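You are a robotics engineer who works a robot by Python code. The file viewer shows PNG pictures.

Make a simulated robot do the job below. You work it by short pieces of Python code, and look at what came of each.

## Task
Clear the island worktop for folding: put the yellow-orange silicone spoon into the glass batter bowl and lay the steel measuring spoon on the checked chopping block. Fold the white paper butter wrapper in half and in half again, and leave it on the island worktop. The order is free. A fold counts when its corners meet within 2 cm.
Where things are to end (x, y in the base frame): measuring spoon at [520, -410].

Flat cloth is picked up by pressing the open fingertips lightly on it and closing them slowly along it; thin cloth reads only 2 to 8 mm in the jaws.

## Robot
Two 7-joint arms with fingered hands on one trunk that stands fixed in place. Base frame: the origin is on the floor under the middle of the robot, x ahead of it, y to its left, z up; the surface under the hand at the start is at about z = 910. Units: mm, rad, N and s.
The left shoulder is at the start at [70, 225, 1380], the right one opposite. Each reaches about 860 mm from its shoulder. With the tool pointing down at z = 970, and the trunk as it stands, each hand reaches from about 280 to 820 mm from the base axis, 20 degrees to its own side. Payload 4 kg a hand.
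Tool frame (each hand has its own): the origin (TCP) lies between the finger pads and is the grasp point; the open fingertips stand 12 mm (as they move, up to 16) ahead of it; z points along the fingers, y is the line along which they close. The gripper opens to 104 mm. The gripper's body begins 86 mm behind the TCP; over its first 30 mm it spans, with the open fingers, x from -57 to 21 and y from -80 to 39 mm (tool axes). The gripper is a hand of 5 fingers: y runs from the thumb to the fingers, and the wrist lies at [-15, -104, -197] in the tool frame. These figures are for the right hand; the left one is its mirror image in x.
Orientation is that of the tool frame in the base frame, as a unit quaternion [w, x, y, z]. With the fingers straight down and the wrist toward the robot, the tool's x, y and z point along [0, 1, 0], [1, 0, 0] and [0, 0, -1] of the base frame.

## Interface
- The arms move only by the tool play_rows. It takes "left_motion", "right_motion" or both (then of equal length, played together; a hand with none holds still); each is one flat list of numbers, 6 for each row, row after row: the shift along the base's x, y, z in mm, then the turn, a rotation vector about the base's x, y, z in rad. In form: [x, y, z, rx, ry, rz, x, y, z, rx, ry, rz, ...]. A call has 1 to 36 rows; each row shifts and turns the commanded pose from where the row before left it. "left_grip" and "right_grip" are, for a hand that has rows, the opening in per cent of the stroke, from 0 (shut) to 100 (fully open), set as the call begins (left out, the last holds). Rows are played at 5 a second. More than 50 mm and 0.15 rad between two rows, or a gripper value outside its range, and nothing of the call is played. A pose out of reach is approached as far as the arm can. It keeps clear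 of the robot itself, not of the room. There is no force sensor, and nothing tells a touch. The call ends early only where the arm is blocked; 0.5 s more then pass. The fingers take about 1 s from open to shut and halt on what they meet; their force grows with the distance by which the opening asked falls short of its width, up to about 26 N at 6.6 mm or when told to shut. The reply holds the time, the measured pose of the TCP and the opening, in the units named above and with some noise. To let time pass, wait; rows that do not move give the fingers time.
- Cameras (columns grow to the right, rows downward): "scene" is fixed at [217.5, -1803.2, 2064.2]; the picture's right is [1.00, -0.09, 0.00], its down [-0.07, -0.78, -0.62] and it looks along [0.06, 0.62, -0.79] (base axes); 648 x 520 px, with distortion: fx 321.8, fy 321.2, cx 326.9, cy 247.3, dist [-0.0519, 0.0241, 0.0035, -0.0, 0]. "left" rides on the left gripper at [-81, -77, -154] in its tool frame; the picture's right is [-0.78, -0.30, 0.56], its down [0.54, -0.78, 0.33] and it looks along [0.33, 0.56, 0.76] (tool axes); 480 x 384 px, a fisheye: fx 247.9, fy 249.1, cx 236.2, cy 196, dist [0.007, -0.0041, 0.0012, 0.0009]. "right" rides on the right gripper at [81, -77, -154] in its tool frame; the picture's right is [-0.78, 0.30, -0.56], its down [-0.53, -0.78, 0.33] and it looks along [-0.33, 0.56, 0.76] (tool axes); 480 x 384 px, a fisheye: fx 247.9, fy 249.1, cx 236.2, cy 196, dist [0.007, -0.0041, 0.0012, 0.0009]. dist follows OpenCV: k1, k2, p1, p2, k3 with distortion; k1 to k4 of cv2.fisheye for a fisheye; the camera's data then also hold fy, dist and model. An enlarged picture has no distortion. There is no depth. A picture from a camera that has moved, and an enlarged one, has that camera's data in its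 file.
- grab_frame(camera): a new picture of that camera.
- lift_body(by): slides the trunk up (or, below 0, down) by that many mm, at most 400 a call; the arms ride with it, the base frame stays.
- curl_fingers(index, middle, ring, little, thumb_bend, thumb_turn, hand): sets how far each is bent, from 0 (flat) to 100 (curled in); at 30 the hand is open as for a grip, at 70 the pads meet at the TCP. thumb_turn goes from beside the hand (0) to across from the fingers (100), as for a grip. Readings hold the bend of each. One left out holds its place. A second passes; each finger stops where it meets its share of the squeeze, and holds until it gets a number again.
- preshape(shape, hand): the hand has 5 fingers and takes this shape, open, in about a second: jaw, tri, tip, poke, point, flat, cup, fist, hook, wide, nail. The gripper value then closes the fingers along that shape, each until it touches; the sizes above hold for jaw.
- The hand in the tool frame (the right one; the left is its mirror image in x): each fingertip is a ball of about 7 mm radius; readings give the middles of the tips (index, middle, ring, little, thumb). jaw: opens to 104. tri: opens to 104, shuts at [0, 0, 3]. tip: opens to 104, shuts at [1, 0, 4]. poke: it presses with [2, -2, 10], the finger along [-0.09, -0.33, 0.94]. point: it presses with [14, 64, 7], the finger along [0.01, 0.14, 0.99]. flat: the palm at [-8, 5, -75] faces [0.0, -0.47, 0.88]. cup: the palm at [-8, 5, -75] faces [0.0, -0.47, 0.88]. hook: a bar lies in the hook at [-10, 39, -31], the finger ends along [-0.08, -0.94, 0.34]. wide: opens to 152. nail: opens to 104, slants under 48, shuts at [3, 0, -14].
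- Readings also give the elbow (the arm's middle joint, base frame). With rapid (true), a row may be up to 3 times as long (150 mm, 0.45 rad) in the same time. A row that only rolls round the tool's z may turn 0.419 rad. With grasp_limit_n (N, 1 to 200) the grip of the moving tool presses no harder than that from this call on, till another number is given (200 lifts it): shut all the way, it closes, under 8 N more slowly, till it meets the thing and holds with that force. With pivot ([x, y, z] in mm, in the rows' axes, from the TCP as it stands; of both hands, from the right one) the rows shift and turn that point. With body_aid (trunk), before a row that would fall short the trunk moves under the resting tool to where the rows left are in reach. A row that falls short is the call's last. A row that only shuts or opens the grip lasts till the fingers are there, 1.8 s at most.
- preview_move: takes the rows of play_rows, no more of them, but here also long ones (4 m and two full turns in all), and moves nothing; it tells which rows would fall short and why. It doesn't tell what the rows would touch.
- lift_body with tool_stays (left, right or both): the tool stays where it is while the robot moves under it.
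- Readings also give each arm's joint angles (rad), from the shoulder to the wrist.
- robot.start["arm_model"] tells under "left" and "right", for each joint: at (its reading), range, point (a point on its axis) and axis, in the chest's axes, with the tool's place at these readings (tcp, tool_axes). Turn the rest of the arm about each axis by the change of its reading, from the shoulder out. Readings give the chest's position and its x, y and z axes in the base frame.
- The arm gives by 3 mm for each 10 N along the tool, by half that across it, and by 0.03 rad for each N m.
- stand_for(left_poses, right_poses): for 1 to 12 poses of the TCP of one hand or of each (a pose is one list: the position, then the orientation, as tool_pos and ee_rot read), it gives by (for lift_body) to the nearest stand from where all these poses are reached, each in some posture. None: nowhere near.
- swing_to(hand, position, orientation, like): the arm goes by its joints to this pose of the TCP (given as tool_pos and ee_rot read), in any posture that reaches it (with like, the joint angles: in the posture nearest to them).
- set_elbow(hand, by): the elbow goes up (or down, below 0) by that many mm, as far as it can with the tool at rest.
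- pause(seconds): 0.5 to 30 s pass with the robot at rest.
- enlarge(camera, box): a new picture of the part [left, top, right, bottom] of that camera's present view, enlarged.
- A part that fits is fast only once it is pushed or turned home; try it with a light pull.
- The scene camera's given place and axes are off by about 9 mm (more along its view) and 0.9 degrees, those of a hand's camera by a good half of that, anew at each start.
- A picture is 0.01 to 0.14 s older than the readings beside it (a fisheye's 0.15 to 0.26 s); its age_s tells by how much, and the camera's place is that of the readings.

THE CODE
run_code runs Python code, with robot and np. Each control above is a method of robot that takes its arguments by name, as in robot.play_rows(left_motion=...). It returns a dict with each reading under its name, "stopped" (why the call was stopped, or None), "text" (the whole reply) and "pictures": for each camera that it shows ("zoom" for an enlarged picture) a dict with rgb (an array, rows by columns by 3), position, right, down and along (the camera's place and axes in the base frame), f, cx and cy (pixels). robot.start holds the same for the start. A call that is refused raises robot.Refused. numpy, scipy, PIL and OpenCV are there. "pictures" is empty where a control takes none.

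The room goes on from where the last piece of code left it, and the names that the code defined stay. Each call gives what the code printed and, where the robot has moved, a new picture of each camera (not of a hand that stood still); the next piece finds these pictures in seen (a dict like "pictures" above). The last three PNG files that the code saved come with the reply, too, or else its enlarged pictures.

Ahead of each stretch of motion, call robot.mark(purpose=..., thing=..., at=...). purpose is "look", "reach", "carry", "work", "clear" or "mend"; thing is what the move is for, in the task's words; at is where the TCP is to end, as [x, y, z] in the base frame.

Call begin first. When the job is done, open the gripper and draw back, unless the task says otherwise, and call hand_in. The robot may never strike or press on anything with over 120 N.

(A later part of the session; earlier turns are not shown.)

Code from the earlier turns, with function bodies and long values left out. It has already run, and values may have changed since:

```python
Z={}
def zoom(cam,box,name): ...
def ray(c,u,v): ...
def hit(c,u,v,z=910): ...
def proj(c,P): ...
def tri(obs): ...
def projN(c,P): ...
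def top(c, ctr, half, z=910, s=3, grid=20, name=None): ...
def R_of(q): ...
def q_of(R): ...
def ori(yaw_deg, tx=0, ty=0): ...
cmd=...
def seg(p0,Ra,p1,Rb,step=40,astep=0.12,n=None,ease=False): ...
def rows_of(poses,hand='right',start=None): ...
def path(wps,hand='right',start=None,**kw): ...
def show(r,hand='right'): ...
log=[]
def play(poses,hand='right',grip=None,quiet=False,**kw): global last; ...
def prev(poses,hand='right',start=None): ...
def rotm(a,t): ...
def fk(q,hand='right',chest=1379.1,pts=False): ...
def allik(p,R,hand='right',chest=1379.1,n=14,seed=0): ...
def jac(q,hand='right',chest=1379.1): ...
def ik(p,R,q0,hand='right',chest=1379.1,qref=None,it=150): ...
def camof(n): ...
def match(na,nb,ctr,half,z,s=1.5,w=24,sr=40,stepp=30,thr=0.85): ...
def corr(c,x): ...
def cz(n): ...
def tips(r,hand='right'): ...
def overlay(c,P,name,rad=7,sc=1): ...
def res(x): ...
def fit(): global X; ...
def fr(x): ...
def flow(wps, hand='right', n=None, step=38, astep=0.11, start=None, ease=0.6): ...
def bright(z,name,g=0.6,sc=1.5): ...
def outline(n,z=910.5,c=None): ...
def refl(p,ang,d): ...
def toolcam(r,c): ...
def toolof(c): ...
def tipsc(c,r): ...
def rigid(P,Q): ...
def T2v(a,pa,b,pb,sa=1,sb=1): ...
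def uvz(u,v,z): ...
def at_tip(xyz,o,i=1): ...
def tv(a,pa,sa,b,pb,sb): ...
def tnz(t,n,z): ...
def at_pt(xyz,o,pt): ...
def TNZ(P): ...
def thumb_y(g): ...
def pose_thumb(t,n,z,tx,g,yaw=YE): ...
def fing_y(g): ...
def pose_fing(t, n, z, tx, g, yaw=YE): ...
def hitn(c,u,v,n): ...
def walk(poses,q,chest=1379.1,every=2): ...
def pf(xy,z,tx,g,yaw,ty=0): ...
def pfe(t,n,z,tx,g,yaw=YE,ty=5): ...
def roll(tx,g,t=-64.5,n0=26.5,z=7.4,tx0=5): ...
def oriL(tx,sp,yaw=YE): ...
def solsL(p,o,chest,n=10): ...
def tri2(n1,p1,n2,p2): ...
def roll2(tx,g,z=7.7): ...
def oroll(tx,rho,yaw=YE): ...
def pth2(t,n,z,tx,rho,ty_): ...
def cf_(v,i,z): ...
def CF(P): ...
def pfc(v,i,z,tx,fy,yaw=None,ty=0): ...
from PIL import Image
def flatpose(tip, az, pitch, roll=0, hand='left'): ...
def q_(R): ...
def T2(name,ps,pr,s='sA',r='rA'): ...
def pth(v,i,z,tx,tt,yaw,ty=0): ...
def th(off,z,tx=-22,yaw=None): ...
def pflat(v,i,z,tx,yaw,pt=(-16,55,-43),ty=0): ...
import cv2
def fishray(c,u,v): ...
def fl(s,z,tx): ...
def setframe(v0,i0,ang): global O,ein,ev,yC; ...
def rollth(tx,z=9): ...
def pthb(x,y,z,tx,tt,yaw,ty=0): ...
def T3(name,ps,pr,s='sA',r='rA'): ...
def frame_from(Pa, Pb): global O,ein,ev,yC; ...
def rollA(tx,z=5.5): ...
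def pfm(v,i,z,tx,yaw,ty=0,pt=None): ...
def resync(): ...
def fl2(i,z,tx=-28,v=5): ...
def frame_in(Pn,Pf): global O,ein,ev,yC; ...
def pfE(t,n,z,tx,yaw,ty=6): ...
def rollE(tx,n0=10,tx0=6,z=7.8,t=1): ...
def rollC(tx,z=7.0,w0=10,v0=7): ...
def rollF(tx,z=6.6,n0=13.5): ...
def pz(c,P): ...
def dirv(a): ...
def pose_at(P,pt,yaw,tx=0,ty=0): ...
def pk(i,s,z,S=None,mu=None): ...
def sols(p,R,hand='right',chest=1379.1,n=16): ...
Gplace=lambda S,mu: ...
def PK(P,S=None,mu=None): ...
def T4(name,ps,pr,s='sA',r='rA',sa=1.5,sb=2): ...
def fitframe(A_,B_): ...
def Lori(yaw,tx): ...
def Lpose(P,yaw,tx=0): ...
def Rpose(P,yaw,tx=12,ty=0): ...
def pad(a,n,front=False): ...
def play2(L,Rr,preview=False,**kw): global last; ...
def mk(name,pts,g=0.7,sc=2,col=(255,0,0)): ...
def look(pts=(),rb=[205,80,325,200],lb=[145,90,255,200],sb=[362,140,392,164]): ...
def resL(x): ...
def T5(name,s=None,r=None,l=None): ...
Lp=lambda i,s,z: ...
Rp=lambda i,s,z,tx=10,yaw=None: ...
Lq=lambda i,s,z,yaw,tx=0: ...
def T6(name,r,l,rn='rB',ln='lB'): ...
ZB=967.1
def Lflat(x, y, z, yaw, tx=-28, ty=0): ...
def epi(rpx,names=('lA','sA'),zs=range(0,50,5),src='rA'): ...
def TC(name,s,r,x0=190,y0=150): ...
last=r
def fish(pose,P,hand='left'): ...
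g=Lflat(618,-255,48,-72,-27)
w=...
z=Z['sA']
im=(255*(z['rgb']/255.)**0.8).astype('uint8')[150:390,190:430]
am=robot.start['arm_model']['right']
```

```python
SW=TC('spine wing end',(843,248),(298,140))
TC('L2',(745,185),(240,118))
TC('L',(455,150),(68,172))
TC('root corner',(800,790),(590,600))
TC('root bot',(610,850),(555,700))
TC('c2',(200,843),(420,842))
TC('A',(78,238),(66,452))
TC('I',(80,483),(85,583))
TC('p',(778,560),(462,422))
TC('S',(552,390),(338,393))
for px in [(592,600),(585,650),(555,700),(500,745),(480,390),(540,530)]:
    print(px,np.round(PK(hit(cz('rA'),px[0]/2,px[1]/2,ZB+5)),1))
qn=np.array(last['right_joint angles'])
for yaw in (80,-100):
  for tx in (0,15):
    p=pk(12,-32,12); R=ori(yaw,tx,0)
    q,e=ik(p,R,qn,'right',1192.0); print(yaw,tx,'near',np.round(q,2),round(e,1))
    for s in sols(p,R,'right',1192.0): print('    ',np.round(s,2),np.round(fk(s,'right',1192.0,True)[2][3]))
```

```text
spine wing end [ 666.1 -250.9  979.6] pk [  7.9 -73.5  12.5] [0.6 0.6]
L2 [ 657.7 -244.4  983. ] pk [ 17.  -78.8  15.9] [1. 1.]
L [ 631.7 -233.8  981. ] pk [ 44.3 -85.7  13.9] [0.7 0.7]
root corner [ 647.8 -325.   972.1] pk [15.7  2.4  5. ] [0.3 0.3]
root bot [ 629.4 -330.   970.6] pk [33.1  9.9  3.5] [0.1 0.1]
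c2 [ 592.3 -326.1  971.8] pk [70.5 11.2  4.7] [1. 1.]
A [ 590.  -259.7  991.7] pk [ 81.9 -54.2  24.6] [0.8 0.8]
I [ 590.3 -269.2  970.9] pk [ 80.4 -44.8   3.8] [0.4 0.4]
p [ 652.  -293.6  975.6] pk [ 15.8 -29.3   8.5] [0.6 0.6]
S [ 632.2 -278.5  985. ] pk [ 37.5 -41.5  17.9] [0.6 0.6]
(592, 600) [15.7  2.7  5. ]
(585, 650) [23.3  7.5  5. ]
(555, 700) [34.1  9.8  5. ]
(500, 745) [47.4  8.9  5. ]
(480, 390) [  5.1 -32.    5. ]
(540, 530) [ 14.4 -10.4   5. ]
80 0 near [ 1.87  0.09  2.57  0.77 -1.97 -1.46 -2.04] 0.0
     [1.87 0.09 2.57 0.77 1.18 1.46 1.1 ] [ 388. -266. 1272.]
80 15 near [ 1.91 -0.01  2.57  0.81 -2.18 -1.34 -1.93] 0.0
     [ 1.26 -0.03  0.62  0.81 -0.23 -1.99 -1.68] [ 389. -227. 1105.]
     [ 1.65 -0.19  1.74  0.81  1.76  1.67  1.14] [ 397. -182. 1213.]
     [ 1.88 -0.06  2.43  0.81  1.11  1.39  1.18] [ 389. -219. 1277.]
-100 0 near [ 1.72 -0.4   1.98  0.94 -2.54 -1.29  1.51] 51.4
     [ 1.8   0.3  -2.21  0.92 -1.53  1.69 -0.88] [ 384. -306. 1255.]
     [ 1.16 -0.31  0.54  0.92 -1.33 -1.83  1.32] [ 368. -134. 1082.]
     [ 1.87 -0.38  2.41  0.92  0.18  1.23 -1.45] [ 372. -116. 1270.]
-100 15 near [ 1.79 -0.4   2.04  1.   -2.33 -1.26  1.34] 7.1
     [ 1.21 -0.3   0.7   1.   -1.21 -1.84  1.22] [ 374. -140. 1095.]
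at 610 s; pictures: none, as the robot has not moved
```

```python
seenw={}
for r in log:
    if r.get('right_shape') in ('jaw','tri','tip','wide'):
        seenw[(r['right_shape'],round(r['right_gripper_width']/4)*4)]=(r['right_gripper_width'],r['right_fingertips'])
for k in sorted(seenw): print(k,seenw[k])
print(np.round(ori(75,0,-10).apply([0,0,1]),2), np.round(ori(75,0,10).apply([0,0,1]),2))
q=qn.copy()
for nm,p,R in [('grasp',pk(22,-36,14),ori(75,0,-10)),('up',pk(40,-30,90),ori(65,0,-10)),('mid',np.array([470,-430,1090]),ori(10,0,-10)),('over',np.array([290,-610,1000]),ori(-50,0,-10)),('place',np.array([270,-630,925]),ori(-55,0,-10))]:
    q,e=ik(p,R,q,'right',1192.0); print(nm,np.round(q,2),round(e,1),np.round(fk(q,'right',1192.0,True)[2][3]))
for yaw in (-40,-60,-80,-100):
    ps=pose_at([270,-630,909.5+8],[-16,0,-72],yaw,-28); q2,e=ik(ps[0],ps[1],q,'right',1192.0); print('press',yaw,np.round(q2,2),round(e,1),np.round(fk(q2,'right',1192.0,True)[2][3]))
```

```text
('jaw', 0) (0.0, [[6.4, 1.7, 3.3], [-11.4, 2.4, 3.3], [-28.4, -0.4, 1.2], [-43.7, 2.6, -12.3], [-1.0, -7.9, 3.6]])
('jaw', 8) (9.0, [[5.8, 8.5, 2.7], [-10.4, 8.5, 3.0], [-27.0, 9.7, -0.9], [-42.2, 7.7, -12.0], [0.6, -5.3, -0.1]])
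('jaw', 16) (14.2, [[5.7, 12.5, 3.4], [-11.3, 12.2, 3.5], [-27.4, 18.4, -0.4], [-42.8, 11.4, -11.9], [2.1, -10.3, 2.4]])
('jaw', 20) (18.3, [[5.9, 16.1, 3.6], [-11.2, 16.5, 3.7], [-27.2, 16.4, 0.5], [-42.7, 19.0, -11.9], [-0.1, -17.0, 3.1]])
('jaw', 24) (23.4, [[6.2, 20.1, 4.3], [-11.1, 20.1, 4.8], [-27.4, 18.4, -0.4], [-42.8, 17.4, -12.4], [0.4, -17.5, 2.2]])
('jaw', 28) (28.9, [[5.7, 22.1, 4.1], [-11.9, 22.0, 3.6], [-27.5, 22.5, -0.3], [-42.6, 24.6, -12.0], [-0.2, -21.7, 3.2]])
('jaw', 32) (31.2, [[5.6, 21.8, 3.3], [-11.4, 23.3, 4.2], [-26.9, 20.2, -0.2], [-43.2, 20.4, -11.6], [1.2, -17.6, 1.5]])
('jaw', 36) (37.9, [[6.0, 26.5, 3.5], [-11.4, 26.5, 3.7], [-26.8, 27.3, 0.2], [-42.8, 28.0, -11.7], [-0.1, -27.2, 3.3]])
('jaw', 40) (38.0, [[6.0, 26.5, 3.5], [-11.2, 26.1, 5.5], [-26.8, 27.3, 0.2], [-42.8, 28.0, -11.7], [-0.1, -27.2, 3.3]])
('jaw', 44) (43.2, [[6.1, 29.5, 3.8], [-11.7, 29.4, 3.9], [-26.8, 29.0, 1.1], [-43.3, 31.1, -11.9], [0.1, -28.5, 2.1]])
('jaw', 48) (49.2, [[5.8, 32.2, 3.7], [-11.2, 32.8, 3.8], [-28.6, 31.7, 0.2], [-42.2, 34.1, -11.0], [-0.5, -32.4, 3.4]])
('jaw', 52) (51.7, [[6.4, 32.6, 3.8], [-10.8, 33.8, 4.2], [-26.8, 32.8, -0.1], [-43.7, 35.3, -12.3], [0.4, -33.8, 3.5]])
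('jaw', 56) (56.3, [[5.6, 36.9, 4.4], [-10.9, 35.0, 4.2], [-27.9, 36.3, 0.2], [-43.1, 39.6, -12.6], [-0.3, -37.1, 3.1]])
('jaw', 60) (59.0, [[6.5, 35.0, 4.0], [-11.0, 37.3, 3.5], [-27.0, 34.2, -0.3], [-42.0, 38.0, -11.6], [0.1, -40.3, 2.9]])
('jaw', 64) (63.0, [[6.1, 38.8, 3.8], [-11.2, 38.5, 3.7], [-26.2, 38.6, 0.6], [-42.7, 41.1, -11.4], [-0.7, -38.6, 3.2]])
('jaw', 72) (70.4, [[5.4, 41.1, 4.3], [-11.5, 41.5, 4.4], [-27.2, 43.3, 0.5], [-43.0, 43.8, -13.8], [-0.2, -43.1, 3.0]])
('jaw', 96) (97.9, [[5.9, 59.8, 2.3], [-11.2, 58.5, 3.6], [-26.9, 58.3, -1.0], [-43.0, 57.1, -19.0], [0.4, -58.5, 2.1]])
('jaw', 100) (99.5, [[6.0, 58.6, 3.7], [-11.1, 60.3, 4.0], [-27.9, 62.7, -0.8], [-44.4, 60.0, -21.8], [7.9, -51.8, 3.9]])
('tri', 0) (0.0, [[8.9, 5.1, 4.1], [-9.2, 4.9, 3.6], [-24.8, -7.0, -60.3], [-37.4, -6.4, -66.3], [0.0, -7.6, 1.8]])
('tri', 4) (5.5, [[8.6, 9.5, 3.2], [-9.6, 8.7, 2.2], [-25.7, -3.8, -65.0], [-37.5, -5.9, -70.0], [1.4, 1.1, -0.4]])
('tri', 8) (8.6, [[7.7, 11.2, 4.3], [-9.0, 9.9, 3.9], [-25.0, -7.6, -59.1], [-36.2, -7.1, -65.3], [0.0, -13.8, 2.4]])
('tri', 12) (10.8, [[8.8, 16.2, 3.2], [-9.1, 18.3, 3.4], [-24.9, -3.8, -65.4], [-37.3, -6.4, -70.0], [0.8, 4.3, 0.3]])
('tri', 16) (14.8, [[7.8, 17.8, 2.8], [-7.6, 20.3, 2.9], [-24.9, -3.8, -65.4], [-37.3, -6.4, -70.0], [0.8, 1.7, 0.0]])
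('tri', 20) (19.0, [[7.6, 17.5, 4.2], [-8.2, 16.3, 4.1], [-24.4, -7.2, -55.0], [-35.9, -7.6, -62.3], [0.3, -16.9, 3.5]])
('tri', 24) (25.5, [[7.8, 13.3, 0.3], [-9.2, 15.0, 0.3], [-23.6, -6.9, -59.6], [-35.0, -8.2, -66.3], [1.4, -1.9, -5.1]])
('tri', 28) (26.9, [[8.6, 21.2, 3.8], [-8.3, 19.6, 3.5], [-25.2, -7.7, -54.8], [-36.9, -7.6, -62.4], [0.0, -21.1, 3.6]])
('tri', 32) (32.7, [[7.9, 17.2, 2.4], [-9.4, 21.0, 1.9], [-24.8, -6.6, -58.7], [-35.8, -7.5, -65.5], [1.0, -13.2, -0.6]])
('tri', 36) (37.0, [[7.6, 25.5, 3.3], [-9.3, 25.6, 3.9], [-24.8, -7.5, -54.7], [-36.4, -8.3, -61.4], [0.4, -27.8, 3.3]])
('tri', 40) (39.1, [[7.6, 28.6, 3.9], [-8.6, 26.1, 4.1], [-25.0, -6.8, -56.7], [-36.1, -8.2, -63.3], [-0.3, -23.7, 1.6]])
('tri', 48) (47.9, [[9.2, 30.6, 4.6], [-8.6, 31.4, 3.3], [-25.0, -7.7, -55.3], [-36.0, -7.6, -62.5], [-0.1, -32.9, 3.2]])
('tri', 52) (51.6, [[8.5, 33.5, 4.1], [-9.5, 33.1, 3.9], [-24.9, -7.3, -55.6], [-36.7, -9.1, -62.6], [-0.6, -33.7, 3.2]])
('tri', 56) (55.1, [[8.9, 34.9, 4.7], [-8.7, 34.2, 3.3], [-24.9, -7.3, -55.6], [-36.7, -9.1, -62.6], [0.4, -35.9, 2.8]])
('tri', 60) (61.6, [[9.1, 37.9, 3.3], [-8.4, 38.4, 3.7], [-25.7, -6.4, -54.6], [-36.1, -9.7, -62.4], [0.2, -38.9, 3.0]])
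('tri', 72) (71.2, [[9.0, 42.0, 4.1], [-9.0, 43.2, 2.3], [-24.4, -7.2, -55.0], [-35.9, -7.6, -62.3], [0.9, -43.2, 2.2]])
('tri', 76) (76.1, [[8.6, 46.2, 4.3], [-8.8, 45.8, 3.9], [-25.0, -7.7, -55.3], [-36.0, -7.6, -62.5], [0.2, -46.8, 3.1]])
('tri', 96) (96.4, [[9.2, 58.5, 3.1], [-8.0, 58.7, 4.0], [-24.9, -7.2, -55.8], [-36.4, -9.2, -62.2], [0.9, -58.3, 1.4]])
('tri', 100) (101.4, [[8.5, 58.3, 2.6], [-8.5, 57.8, 3.5], [-25.0, -7.7, -55.3], [-36.0, -7.6, -62.5], [-0.1, -60.3, 2.4]])
('tri', 104) (102.4, [[8.0, 59.8, 2.8], [-9.4, 61.3, 2.4], [-25.0, -7.7, -55.3], [-36.0, -7.6, -62.5], [-0.1, -60.3, 2.4]])
[ 0.17 -0.04 -0.98] [-0.17  0.04 -0.98]
grasp [ 2.04 -0.01  2.57  1.18 -1.82 -1.23 -2.31] 0.0 [ 372. -232. 1325.]
up [ 2.23 -0.09  2.51  1.36 -1.8  -1.21 -2.18] 0.0 [ 340. -207. 1382.]
mid [ 2.48 -0.2   2.18  2.04 -1.54 -0.94 -2.01] 0.0 [ 279. -174. 1443.]
over [ 2.24  0.14  1.93  2.16 -1.06 -0.67 -1.9 ] 0.0 [ 329. -289. 1387.]
place [ 2.01  0.27  2.02  2.1  -0.78 -0.74 -1.98] 0.0 [ 357. -330. 1316.]
press -40 [ 1.68  0.6   2.36  1.99 -0.27 -1.52 -2.45] 0.0 [ 335. -422. 1207.]
press -60 [ 1.59  0.35  2.36  2.04  0.11 -1.23 -2.2 ] 0.0 [ 375. -351. 1185.]
press -80 [ 1.46  0.07  2.25  2.01  0.35 -0.75 -1.9 ] 0.0 [ 394. -265. 1144.]
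press -100 [ 1.33 -0.09  2.07  1.91  0.13 -0.2  -1.36] 0.0 [ 388. -212. 1103.]
at 610 s; pictures: none, as the robot has not moved
```

```python
Rg=ori(72,0,-9); Pg=pk(17.5,-35,12.5)
print('Pg',Pg)
for t in [(8.5,59,3),(-8.5,59,3.5),(0,-60,2.4),(-57,20,-62),(-57,-30,-100),(-55,-70,-140),(-50,-110,-190),(0,-80,-86),(81,-77,-154),(0,-68,-40)]:
    P=Pg+Rg.apply(t); print(t,np.round(P),'pk',np.round(PK(P),1),'handle d',round(np.hypot(P[0]-694,P[1]+385)),'rim d',round(np.hypot(P[0]-708,P[1]+530)-103))
Lr=flow([Lflat(600,-190,62,-70,-25),Lflat(575,-125,75,-66,-22)],'left',n=6)
Rr=flow([(np.array([560,-335,1062]),ori(35,6,-4)),(Pg+[-12,-3,62],ori(66,1,-8)),(Pg+[0,0,38],Rg)],'right',step=30,astep=0.11)
n=max(len(Lr),len(Rr)); Lr=pad(Lr,n); Rr=pad(Rr,n); print(n)
r=play2(Lr,Rr,preview=True)
for (pl,Rl),(pr,R_) in zip(Lr,Rr):
    tl=pl+Rl.apply(np.array(last['left_fingertips'])); tr=pr+R_.apply([(8.5,59,3),(-8.5,59,3.5),(0,-60,2.4),(0,70,-40),(81,-77,-154)])
    print(np.round(np.linalg.norm(tl[:,None]-tr[None],axis=2).min()),np.round(tr[0]),np.round(tr[2]))
```

```text
Pg [ 651.17 -287.7   979.6 ]
(8.5, 59, 3) [ 662. -229.  975.] pk [ 15.1 -94.5   8.2] handle d 159 rim d 201
(-8.5, 59, 3.5) [ 678. -234.  977.] pk [ -1.5 -91.6  10.4] handle d 152 rim d 194
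(0, -60, 2.4) [ 633. -345.  977.] pk [27.5 24.2 10.1] handle d 73 rim d 97
(-57, 20, -62) [ 702. -283. 1050.] pk [-31.9 -46.6  82.7] handle d 102 rim d 144
(-57, -30, -100) [ 681. -329. 1087.] pk [-17.3   1.6 120.2] handle d 58 rim d 100
(-55, -70, -140) [ 660. -364. 1126.] pk [ -2.3  39.6 159.4] handle d 39 rim d 69
(-50, -110, -190) [ 636. -398. 1175.] pk [ 17.2  76.7 208. ] handle d 60 rim d 47
(0, -80, -86) [ 614. -360. 1065.] pk [44.6 41.5 97.4] handle d 84 rim d 92
(81, -77, -154) [ 528. -329. 1119.] pk [133.4  22.8 151.9] handle d 175 rim d 167
(0, -68, -40) [ 624. -350. 1019.] pk [35.5 30.9 52. ] handle d 78 rim d 95
14
every row is in reach
left fingertips at the last pose, as now bent (base frame): [[575.0, -124.0, 1037.0], [600.0, -125.0, 1035.0], [617.0, -108.0, 1037.0], [626.0, -76.0, 1041.0], [428.0, -31.0, 1042.0]]
right fingertips at the last pose, as now bent (base frame): [[665.0, -202.0, 1029.0], [649.0, -295.0, 1077.0], [662.0, -301.0, 1083.0], [671.0, -305.0, 1090.0], [577.0, -339.0, 1025.0]]
126.0 [ 558. -349. 1039.] [ 443. -373. 1059.]
136.0 [ 564. -342. 1042.] [ 450. -373. 1062.]
150.0 [ 571. -334. 1045.] [ 460. -373. 1064.]
164.0 [ 580. -324. 1048.] [ 472. -373. 1065.]
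174.0 [ 589. -312. 1051.] [ 487. -372. 1066.]
175.0 [ 598. -300. 1052.] [ 503. -370. 1066.]
163.0 [ 609. -288. 1053.] [ 521. -368. 1065.]
150.0 [ 620. -274. 1052.] [ 542. -363. 1062.]
138.0 [ 631. -260. 1050.] [ 562. -357. 1058.]
129.0 [ 641. -248. 1046.] [ 583. -352. 1053.]
124.0 [ 650. -239. 1042.] [ 600. -348. 1046.]
121.0 [ 656. -234. 1037.] [ 615. -346. 1040.]
120.0 [ 660. -231. 1025.] [ 626. -345. 1028.]
117.0 [ 662. -229. 1013.] [ 633. -345. 1015.]
at 610 s; pictures: scene
```

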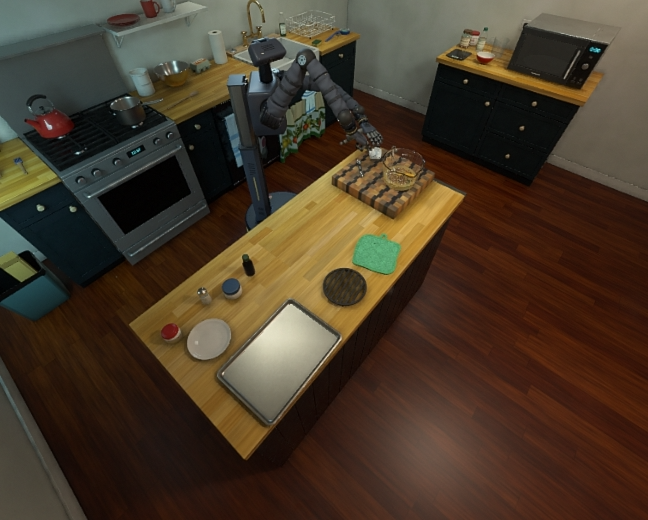

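```python
robot.mark(purpose='reach',thing='white paper butter wrapper',at=[float(v) for v in Pg])
r=robot.preshape(shape='tri',hand='right'); last=r
r=play2(Lr,Rr,right_grip=100)
tp=tips(r,'right'); print([np.round(PK(t),1).tolist() for t in tp])
print(fish(cmd['left'],pk(20,-35,10)), fish(cmd['right'],pk(30,-35,10),'right'))
look([],rb=[160,130,330,300],lb=[200,70,280,150],sb=[368,146,384,158])
```

```text
t 614.5 stopped None pos [552.9 -47.6 978.5] err [-1.19 -1.04  1.84] rot err(deg) [ 0.06  0.16 -0.28] w 159.3
 bend [0.0, 0.0, 0.0, 0.0, 22.0, 4.0] joints [1.787, 0.494, -2.075, 1.717, 1.817, -0.124, -0.106] elbow [365.1, 365.9, 1245.4] chest [0.3, -0.7, 1192.1]
 tips [[574.1, -125.4, 1037.2], [598.3, -127.5, 1035.5], [615.6, -109.2, 1037.5], [625.0, -77.3, 1041.5], [428.9, -32.2, 1042.5]]
t 614.5 stopped None pos [ 650.1 -288.2 1016.4] err [-1.07 -0.5  -1.2 ] rot err(deg) [0.09 0.51 0.22] w 98.2
 bend [30.0, 30.0, 95.0, 96.0, 34.0, 97.0] joints [2.096, -0.012, 2.555, 1.162, -1.869, -1.255, -2.192] elbow [367.7, -231.9, 1339.3] chest [0.3, -0.7, 1192.1]
 tips [[660.1, -229.3, 1012.1], [677.2, -235.4, 1013.5], [663.3, -300.2, 1075.0], [673.5, -304.9, 1083.5], [631.5, -345.6, 1014.6]]
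[[16.8, -94.0, 45.0], [-1.0, -90.5, 46.4], [3.8, -24.3, 107.9], [-7.0, -21.1, 116.4], [28.9, 25.0, 47.5]]
[231. 118.] [194. 241.]
sA (520, 648, 3) 4795.6 -413.3 1695.6
rA (480, 480, 3) 630.8 212.9 182.5
lA (480, 480, 3) 1288.0 217.7 720.5
at 615 s; pictures: scene, right, left, sA.png, rA.png, lA.png
```

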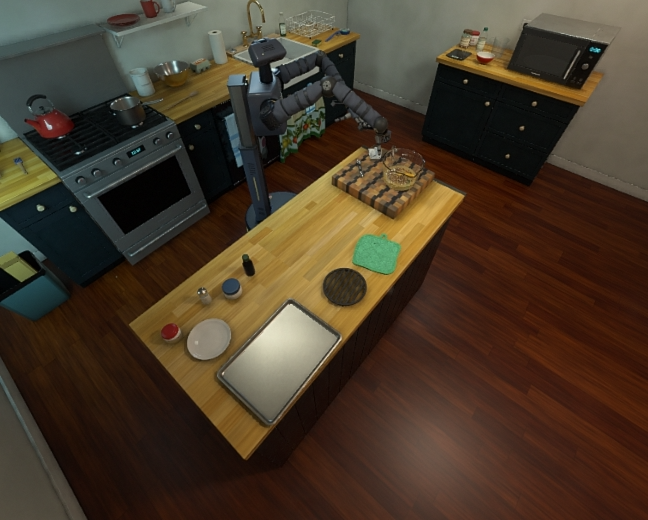

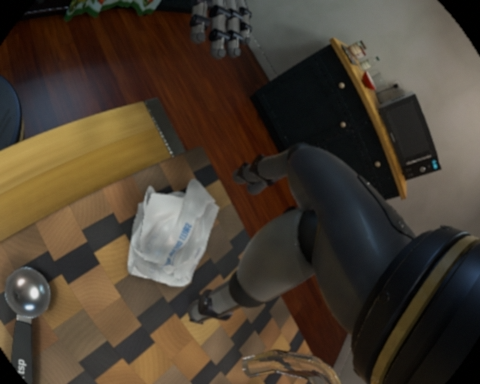

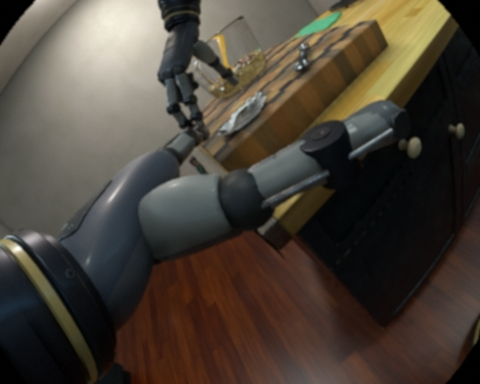

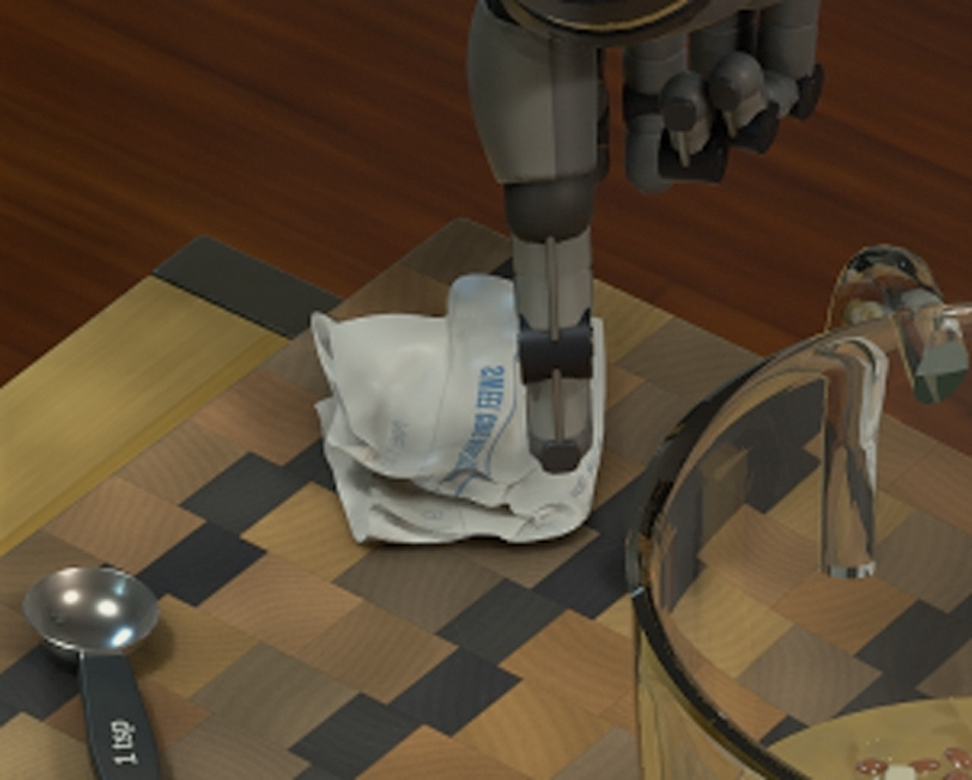

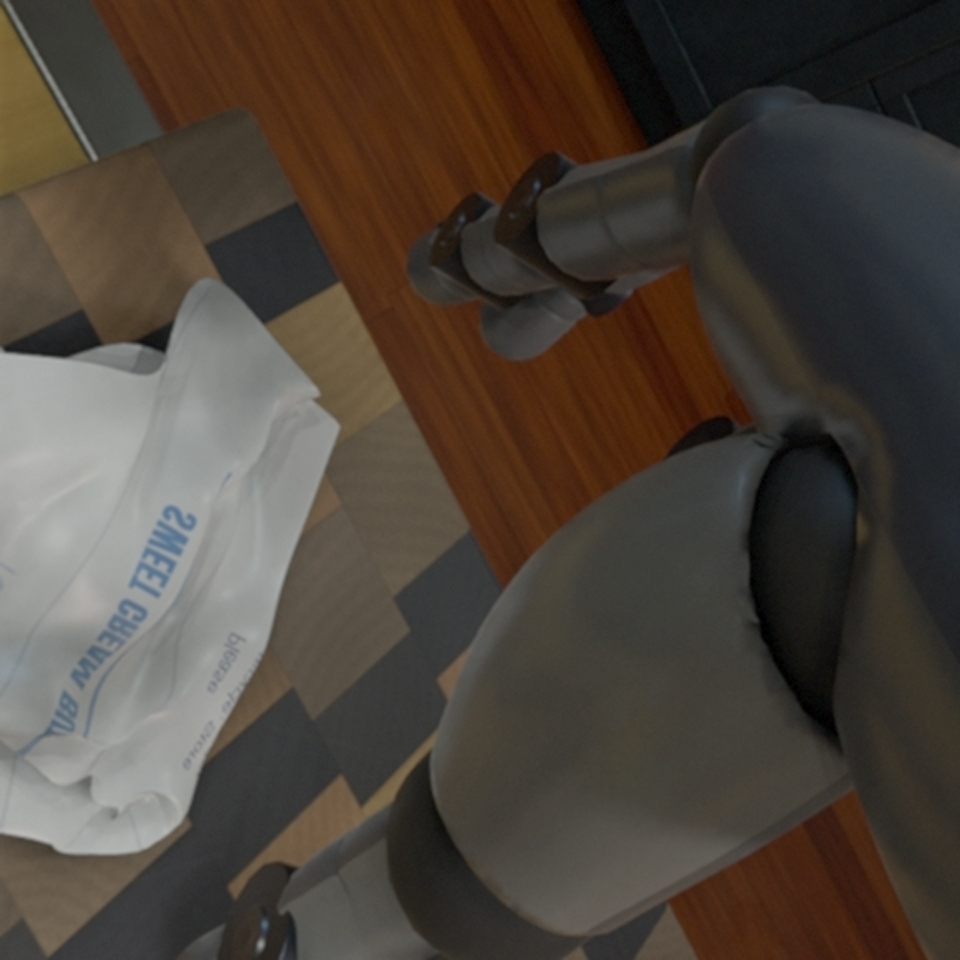

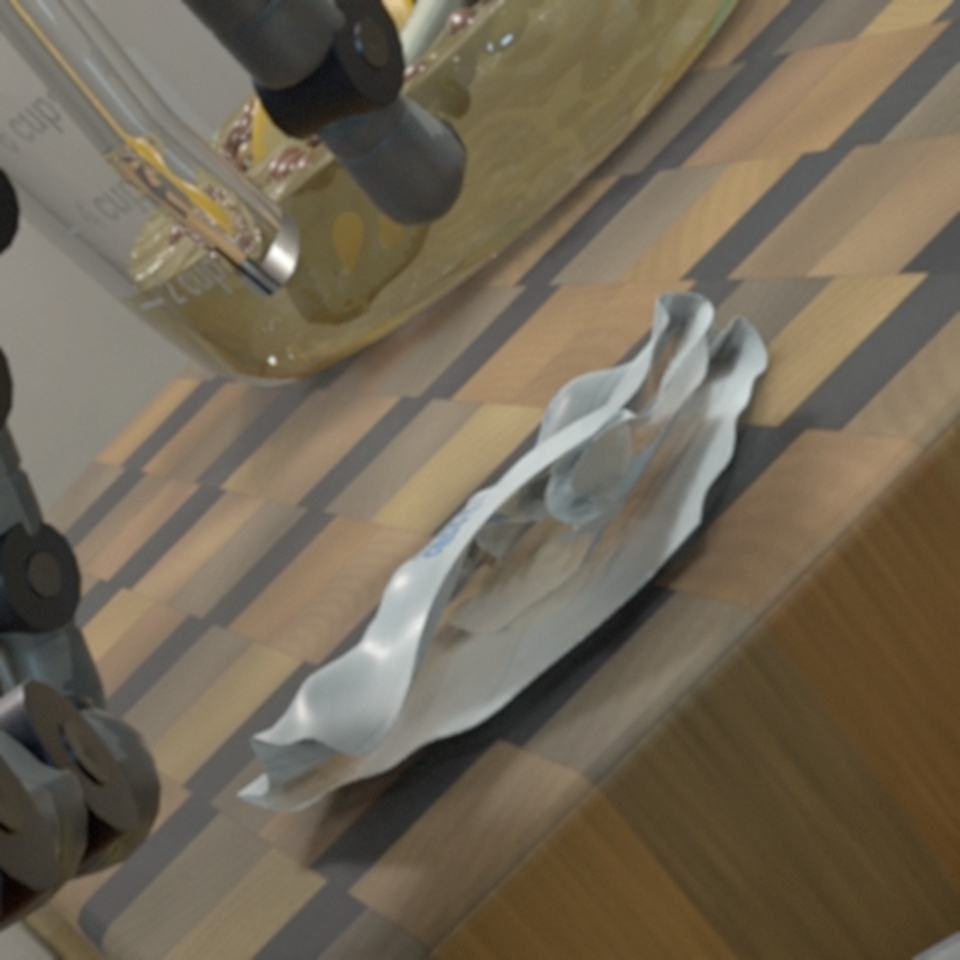

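```python
w=[(Pg+[0.5,0.3,26],Rg),(Pg+[0.7,0.4,14],Rg),(Pg+[0.7,0.4,5],Rg),(Pg+[0.7,0.4,0.5],Rg),(Pg+[0.7,0.4,0],Rg)]
r=play(w,'right',quiet=True)
print([np.round(PK(t),1).tolist() for t in tips(r,'right')])
r=play([cmd['right']]*3,'right',grip=76,grasp_limit_n=4)
print([np.round(PK(t),1).tolist() for t in tips(r,'right')])
look([],rb=[140,110,300,280],lb=[200,80,280,150],sb=[368,146,384,158])
```

```text
[[15.8, -96.2, 8.5], [-1.0, -93.1, 10.2], [3.0, -26.3, 71.3], [-7.8, -23.1, 79.7], [28.1, 22.9, 10.7]]
t 617.2 stopped None pos [ 651.7 -285.7  980.6] err [-0.17  1.6   1.  ] rot err(deg) [0.42 0.34 0.14] w 78.5
 bend [39.0, 40.0, 95.0, 96.0, 40.0, 98.0] joints [2.016, -0.021, 2.539, 1.157, -1.791, -1.236, -2.248] elbow [376.1, -230.2, 1322.3] chest [-0.1, 0.2, 1192.1]
 tips [[659.2, -237.7, 976.9], [675.1, -244.0, 978.4], [664.7, -298.1, 1039.2], [674.9, -302.8, 1047.7], [638.0, -330.5, 977.6]]
[[16.5, -85.7, 9.8], [-0.1, -81.6, 11.3], [2.7, -26.6, 72.1], [-8.1, -23.4, 80.6], [24.6, 9.3, 10.5]]
sA (520, 648, 3) 4795.6 -413.3 1695.6
rA (480, 480, 3) 640.8 288.5 242.9
lA (480, 480, 3) 1366.2 216.7 714.1
at 617 s; pictures: scene, right, sA.png, rA.png, lA.png
```

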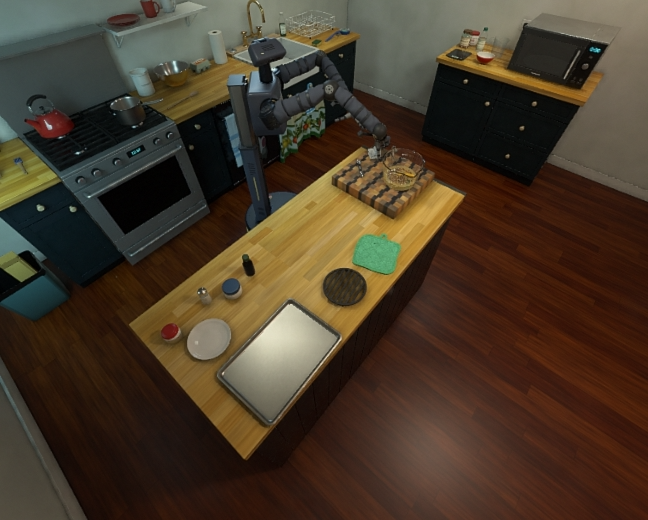

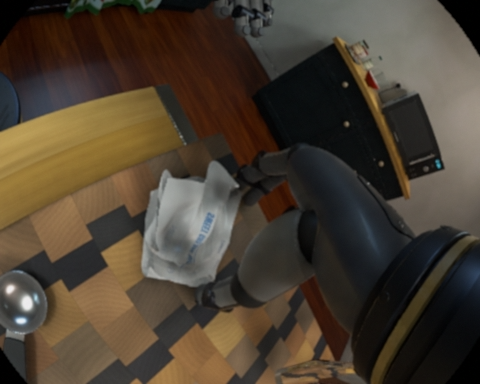

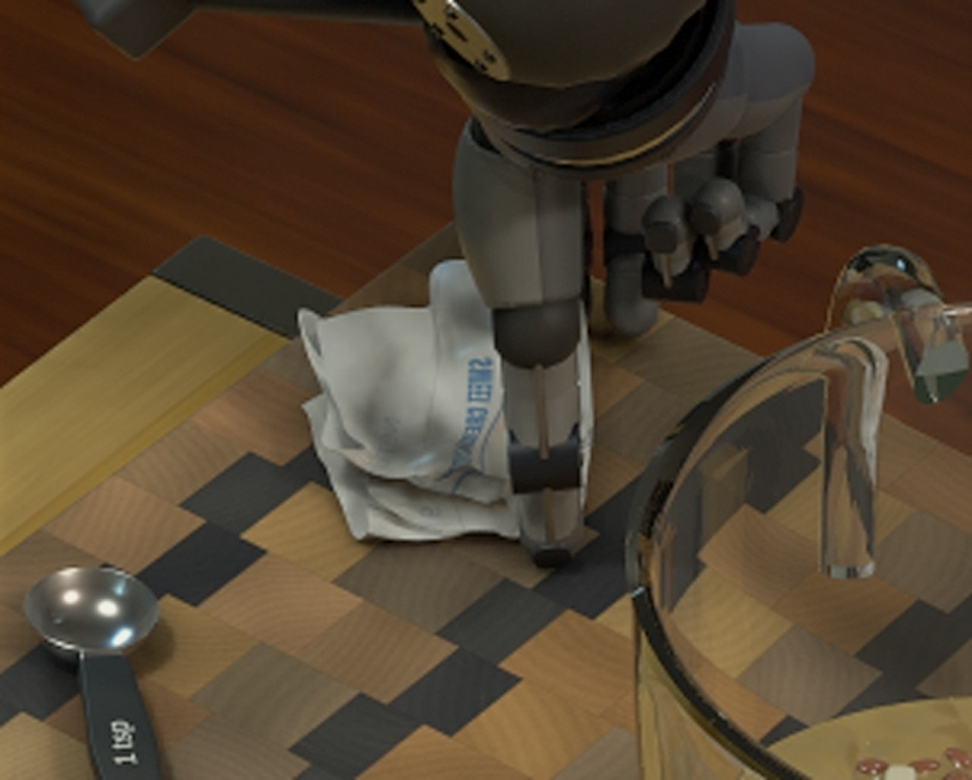

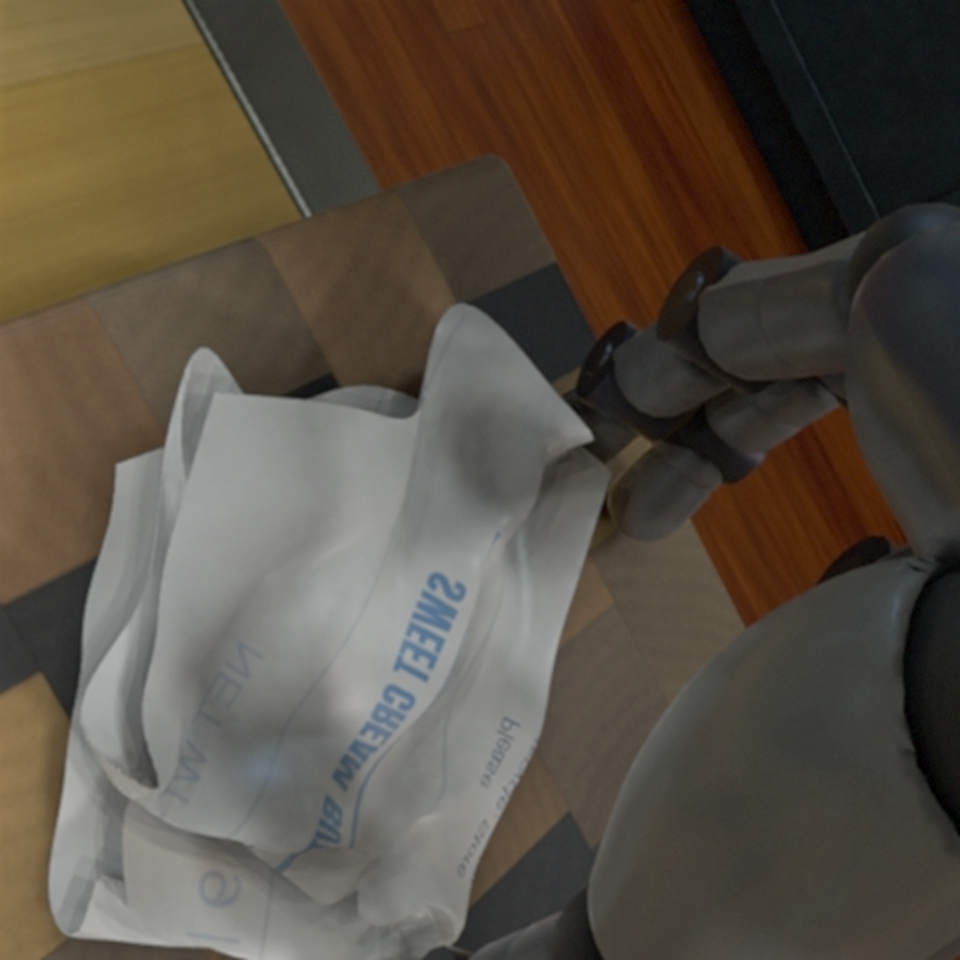

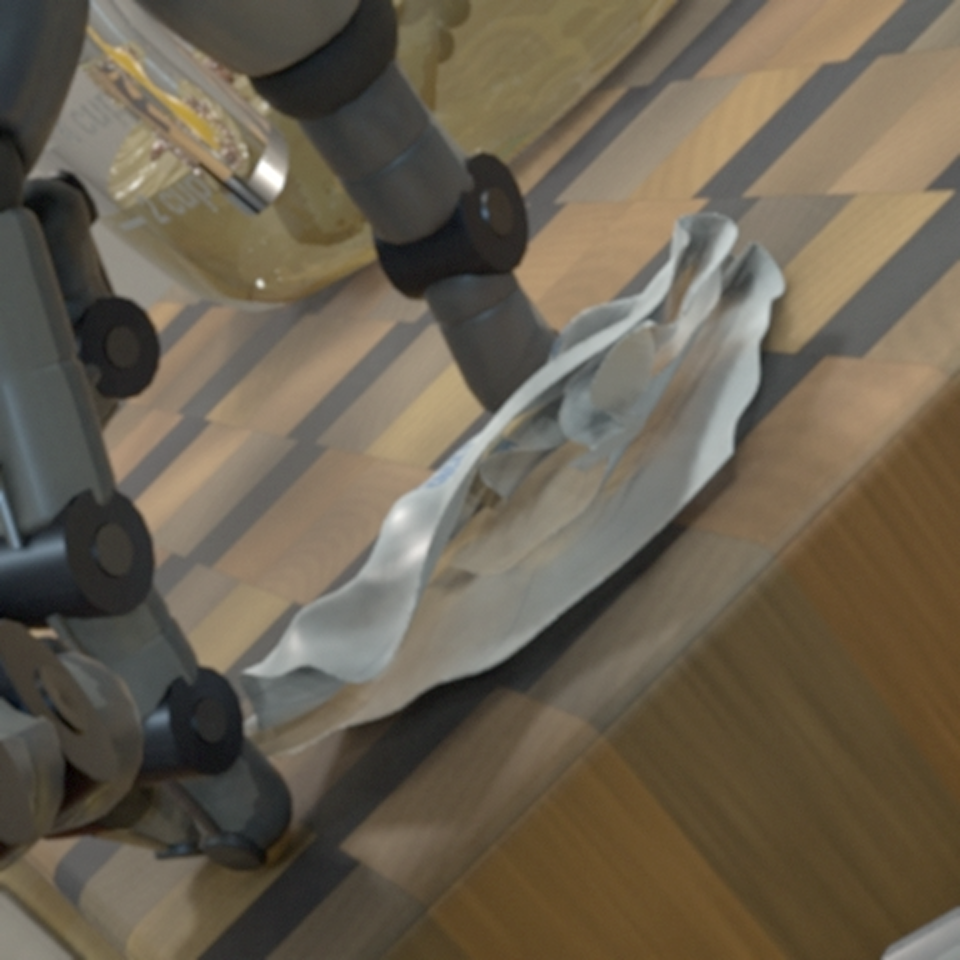

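```python
r=play([cmd['right']]*3,'right',grip=68)
print([np.round(PK(t),1).tolist() for t in tips(r,'right')])
look([],rb=[135,140,285,310],lb=[200,80,280,150],sb=[368,146,384,158])
```

```text
t 618.3 stopped None pos [ 651.8 -285.5  981.1] err [-0.07  1.8   1.5 ] rot err(deg) [0.49 0.1  0.26] w 62.6
 bend [44.0, 45.0, 98.0, 99.0, 46.0, 99.0] joints [2.018, -0.021, 2.539, 1.157, -1.791, -1.237, -2.246] elbow [376.1, -230.2, 1322.3] chest [0.2, 1.6, 1192.6]
 tips [[657.4, -244.4, 977.7], [673.7, -251.2, 978.8], [665.7, -296.3, 1044.1], [674.2, -299.7, 1052.3], [640.3, -321.4, 977.8]]
[[17.4, -78.7, 10.6], [0.3, -74.3, 11.7], [2.0, -28.5, 77.0], [-7.0, -26.3, 85.2], [23.6, -0.1, 10.7]]
sA (520, 648, 3) 4795.6 -413.3 1695.6
rA (480, 480, 3) 626.9 318.9 151.5
lA (480, 480, 3) 1366.2 216.7 714.1
at 618 s; pictures: scene, right, sA.png, rA.png, lA.png
```

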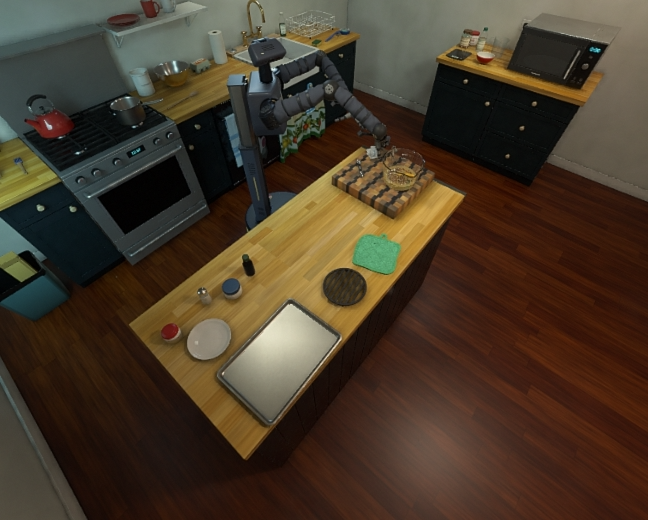

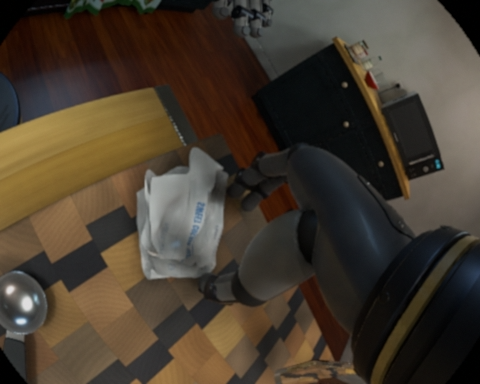

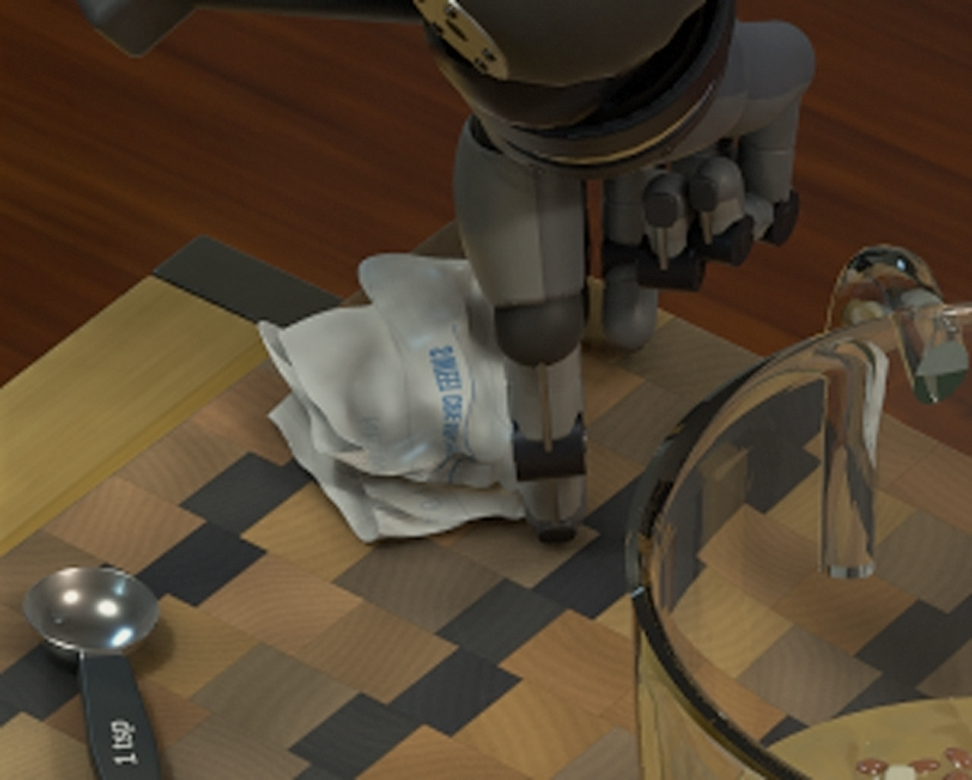

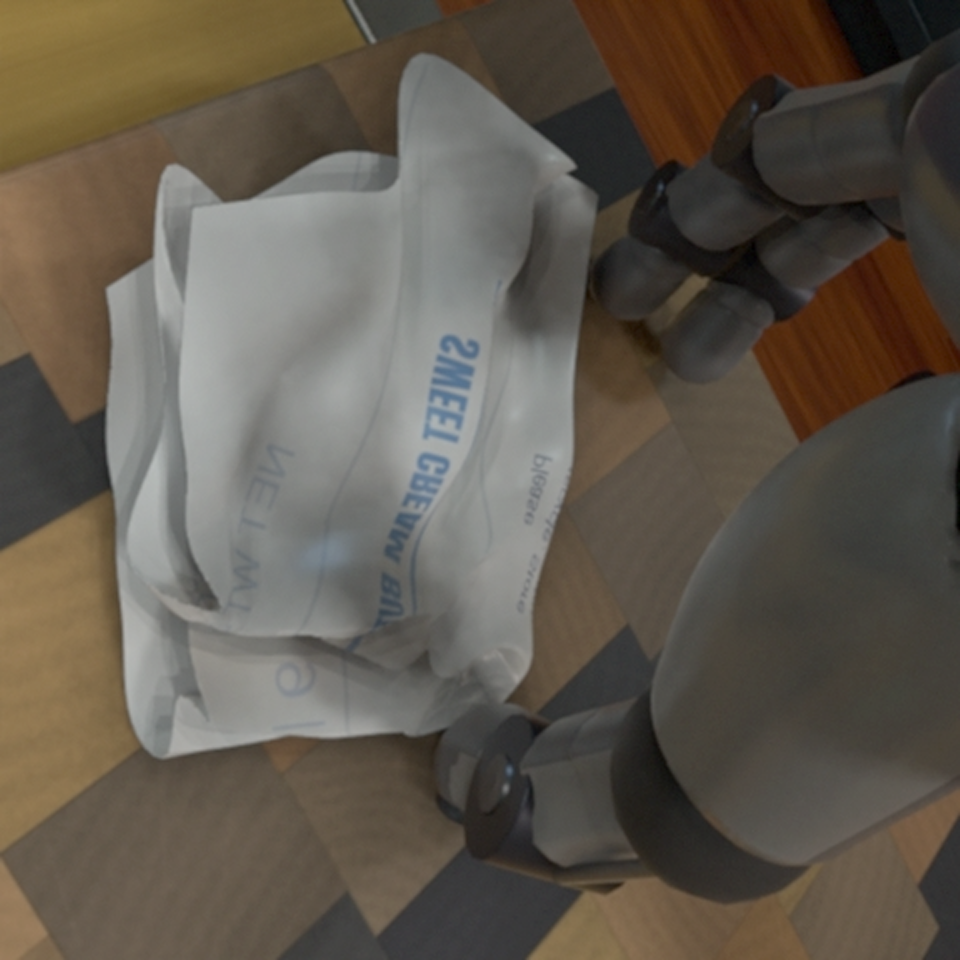

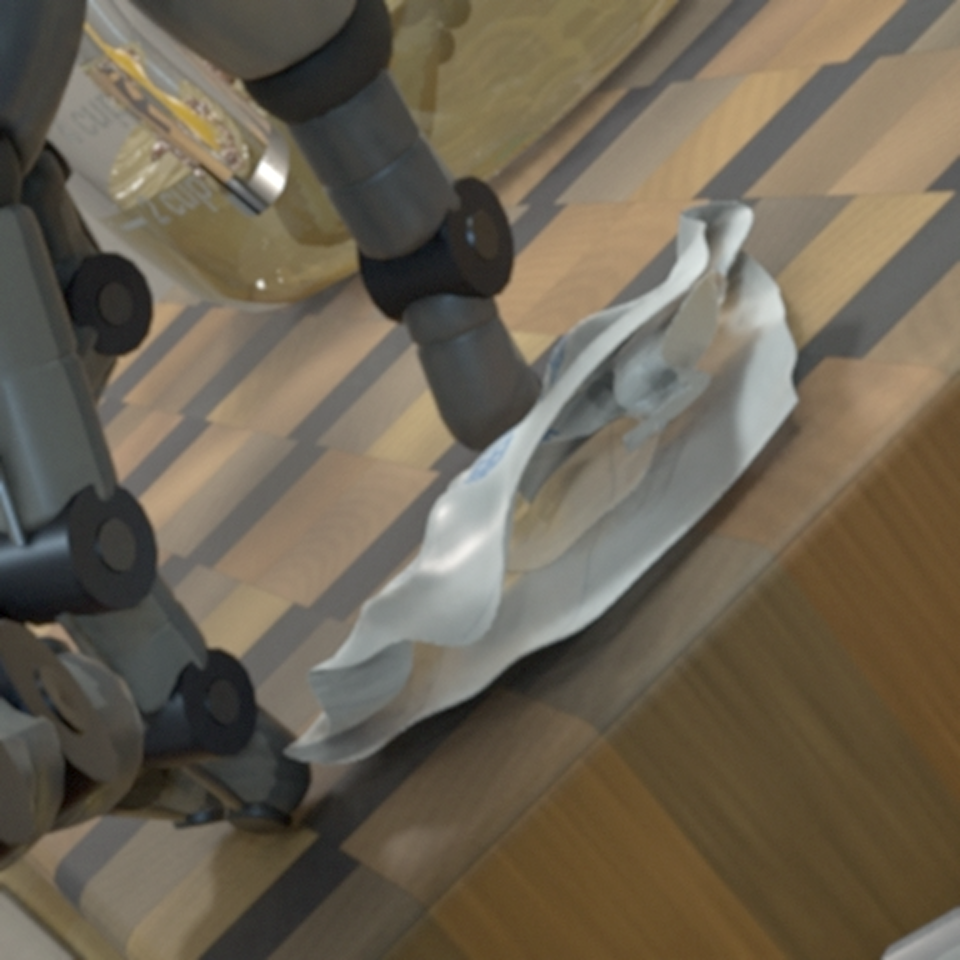

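```python
SW2=T5('SW',r=(597,200),l=(287,751))
L2_=T5('L2',r=(576,166),l=(312,672))
L_=T5('L',s=(362,262),r=(418,55))
I_=T5('I',s=(268,417),r=(107,290),l=(796,402))
A_=T5('A',s=(260,324),r=(170,165),l=(718,272))
N_=T5('N',s=(283,328),r=(193,209))
c2_=T5('c2',s=(368,541),r=(160,756))
T5('rootbot',s=(440,535),r=(290,738))
T5('roottop',s=(385,477),r=(225,630))
T5('roottop2',s=(490,492),r=(385,670))
T5('M',s=(370,305),r=(398,185))
T5('botwing',r=(350,152),l=(580,630))
print('N-I',np.linalg.norm(N_-I_),'A-I',np.linalg.norm(A_-I_))
```

```text
SW [ 645.2 -232.5  979.6] pk [ 31.2 -88.9  12.5] [2. 2.]
L2 [ 634.6 -233.4  986.9] pk [ 41.5 -86.5  19.8] [2.1 2.1]
L [ 609.9 -221.2  979.4] pk [ 67.6 -95.1  12.3] [0.4 0.4]
I [ 577.3 -270.4  969.7] pk [ 93.  -41.8   2.6] [0.7 0.6 0.6]
A [ 573.8 -262.6  991.9] pk [ 97.7 -49.1  24.8] [1.4 1.6 2. ]
N [ 579.8 -264.6  990.7] pk [ 91.4 -48.   23.6] [1. 1.]
c2 [ 595.2 -324.8  970.7] pk [67.8  9.5  3.6] [1.5 1.5]
rootbot [ 613.6 -320.8  968.1] pk [50.1  3.   1. ] [0.8 0.8]
roottop [ 599.4 -309.9  977.6] pk [65.7 -5.8 10.5] [0.6 0.6]
roottop2 [ 626.1 -310.6  971.5] pk [39.1 -8.9  4.4] [0.9 0.9]
M [ 607.1 -247.2  984.7] pk [ 66.8 -69.   17.6] [0.8 0.8]
botwing [ 603.6 -238.6  971.9] pk [ 71.5 -77.    4.8] [2.1 2.1]
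N-I 22.0166801976551 A-I 23.864228624313224
at 618 s; pictures: none, as the robot has not moved
```

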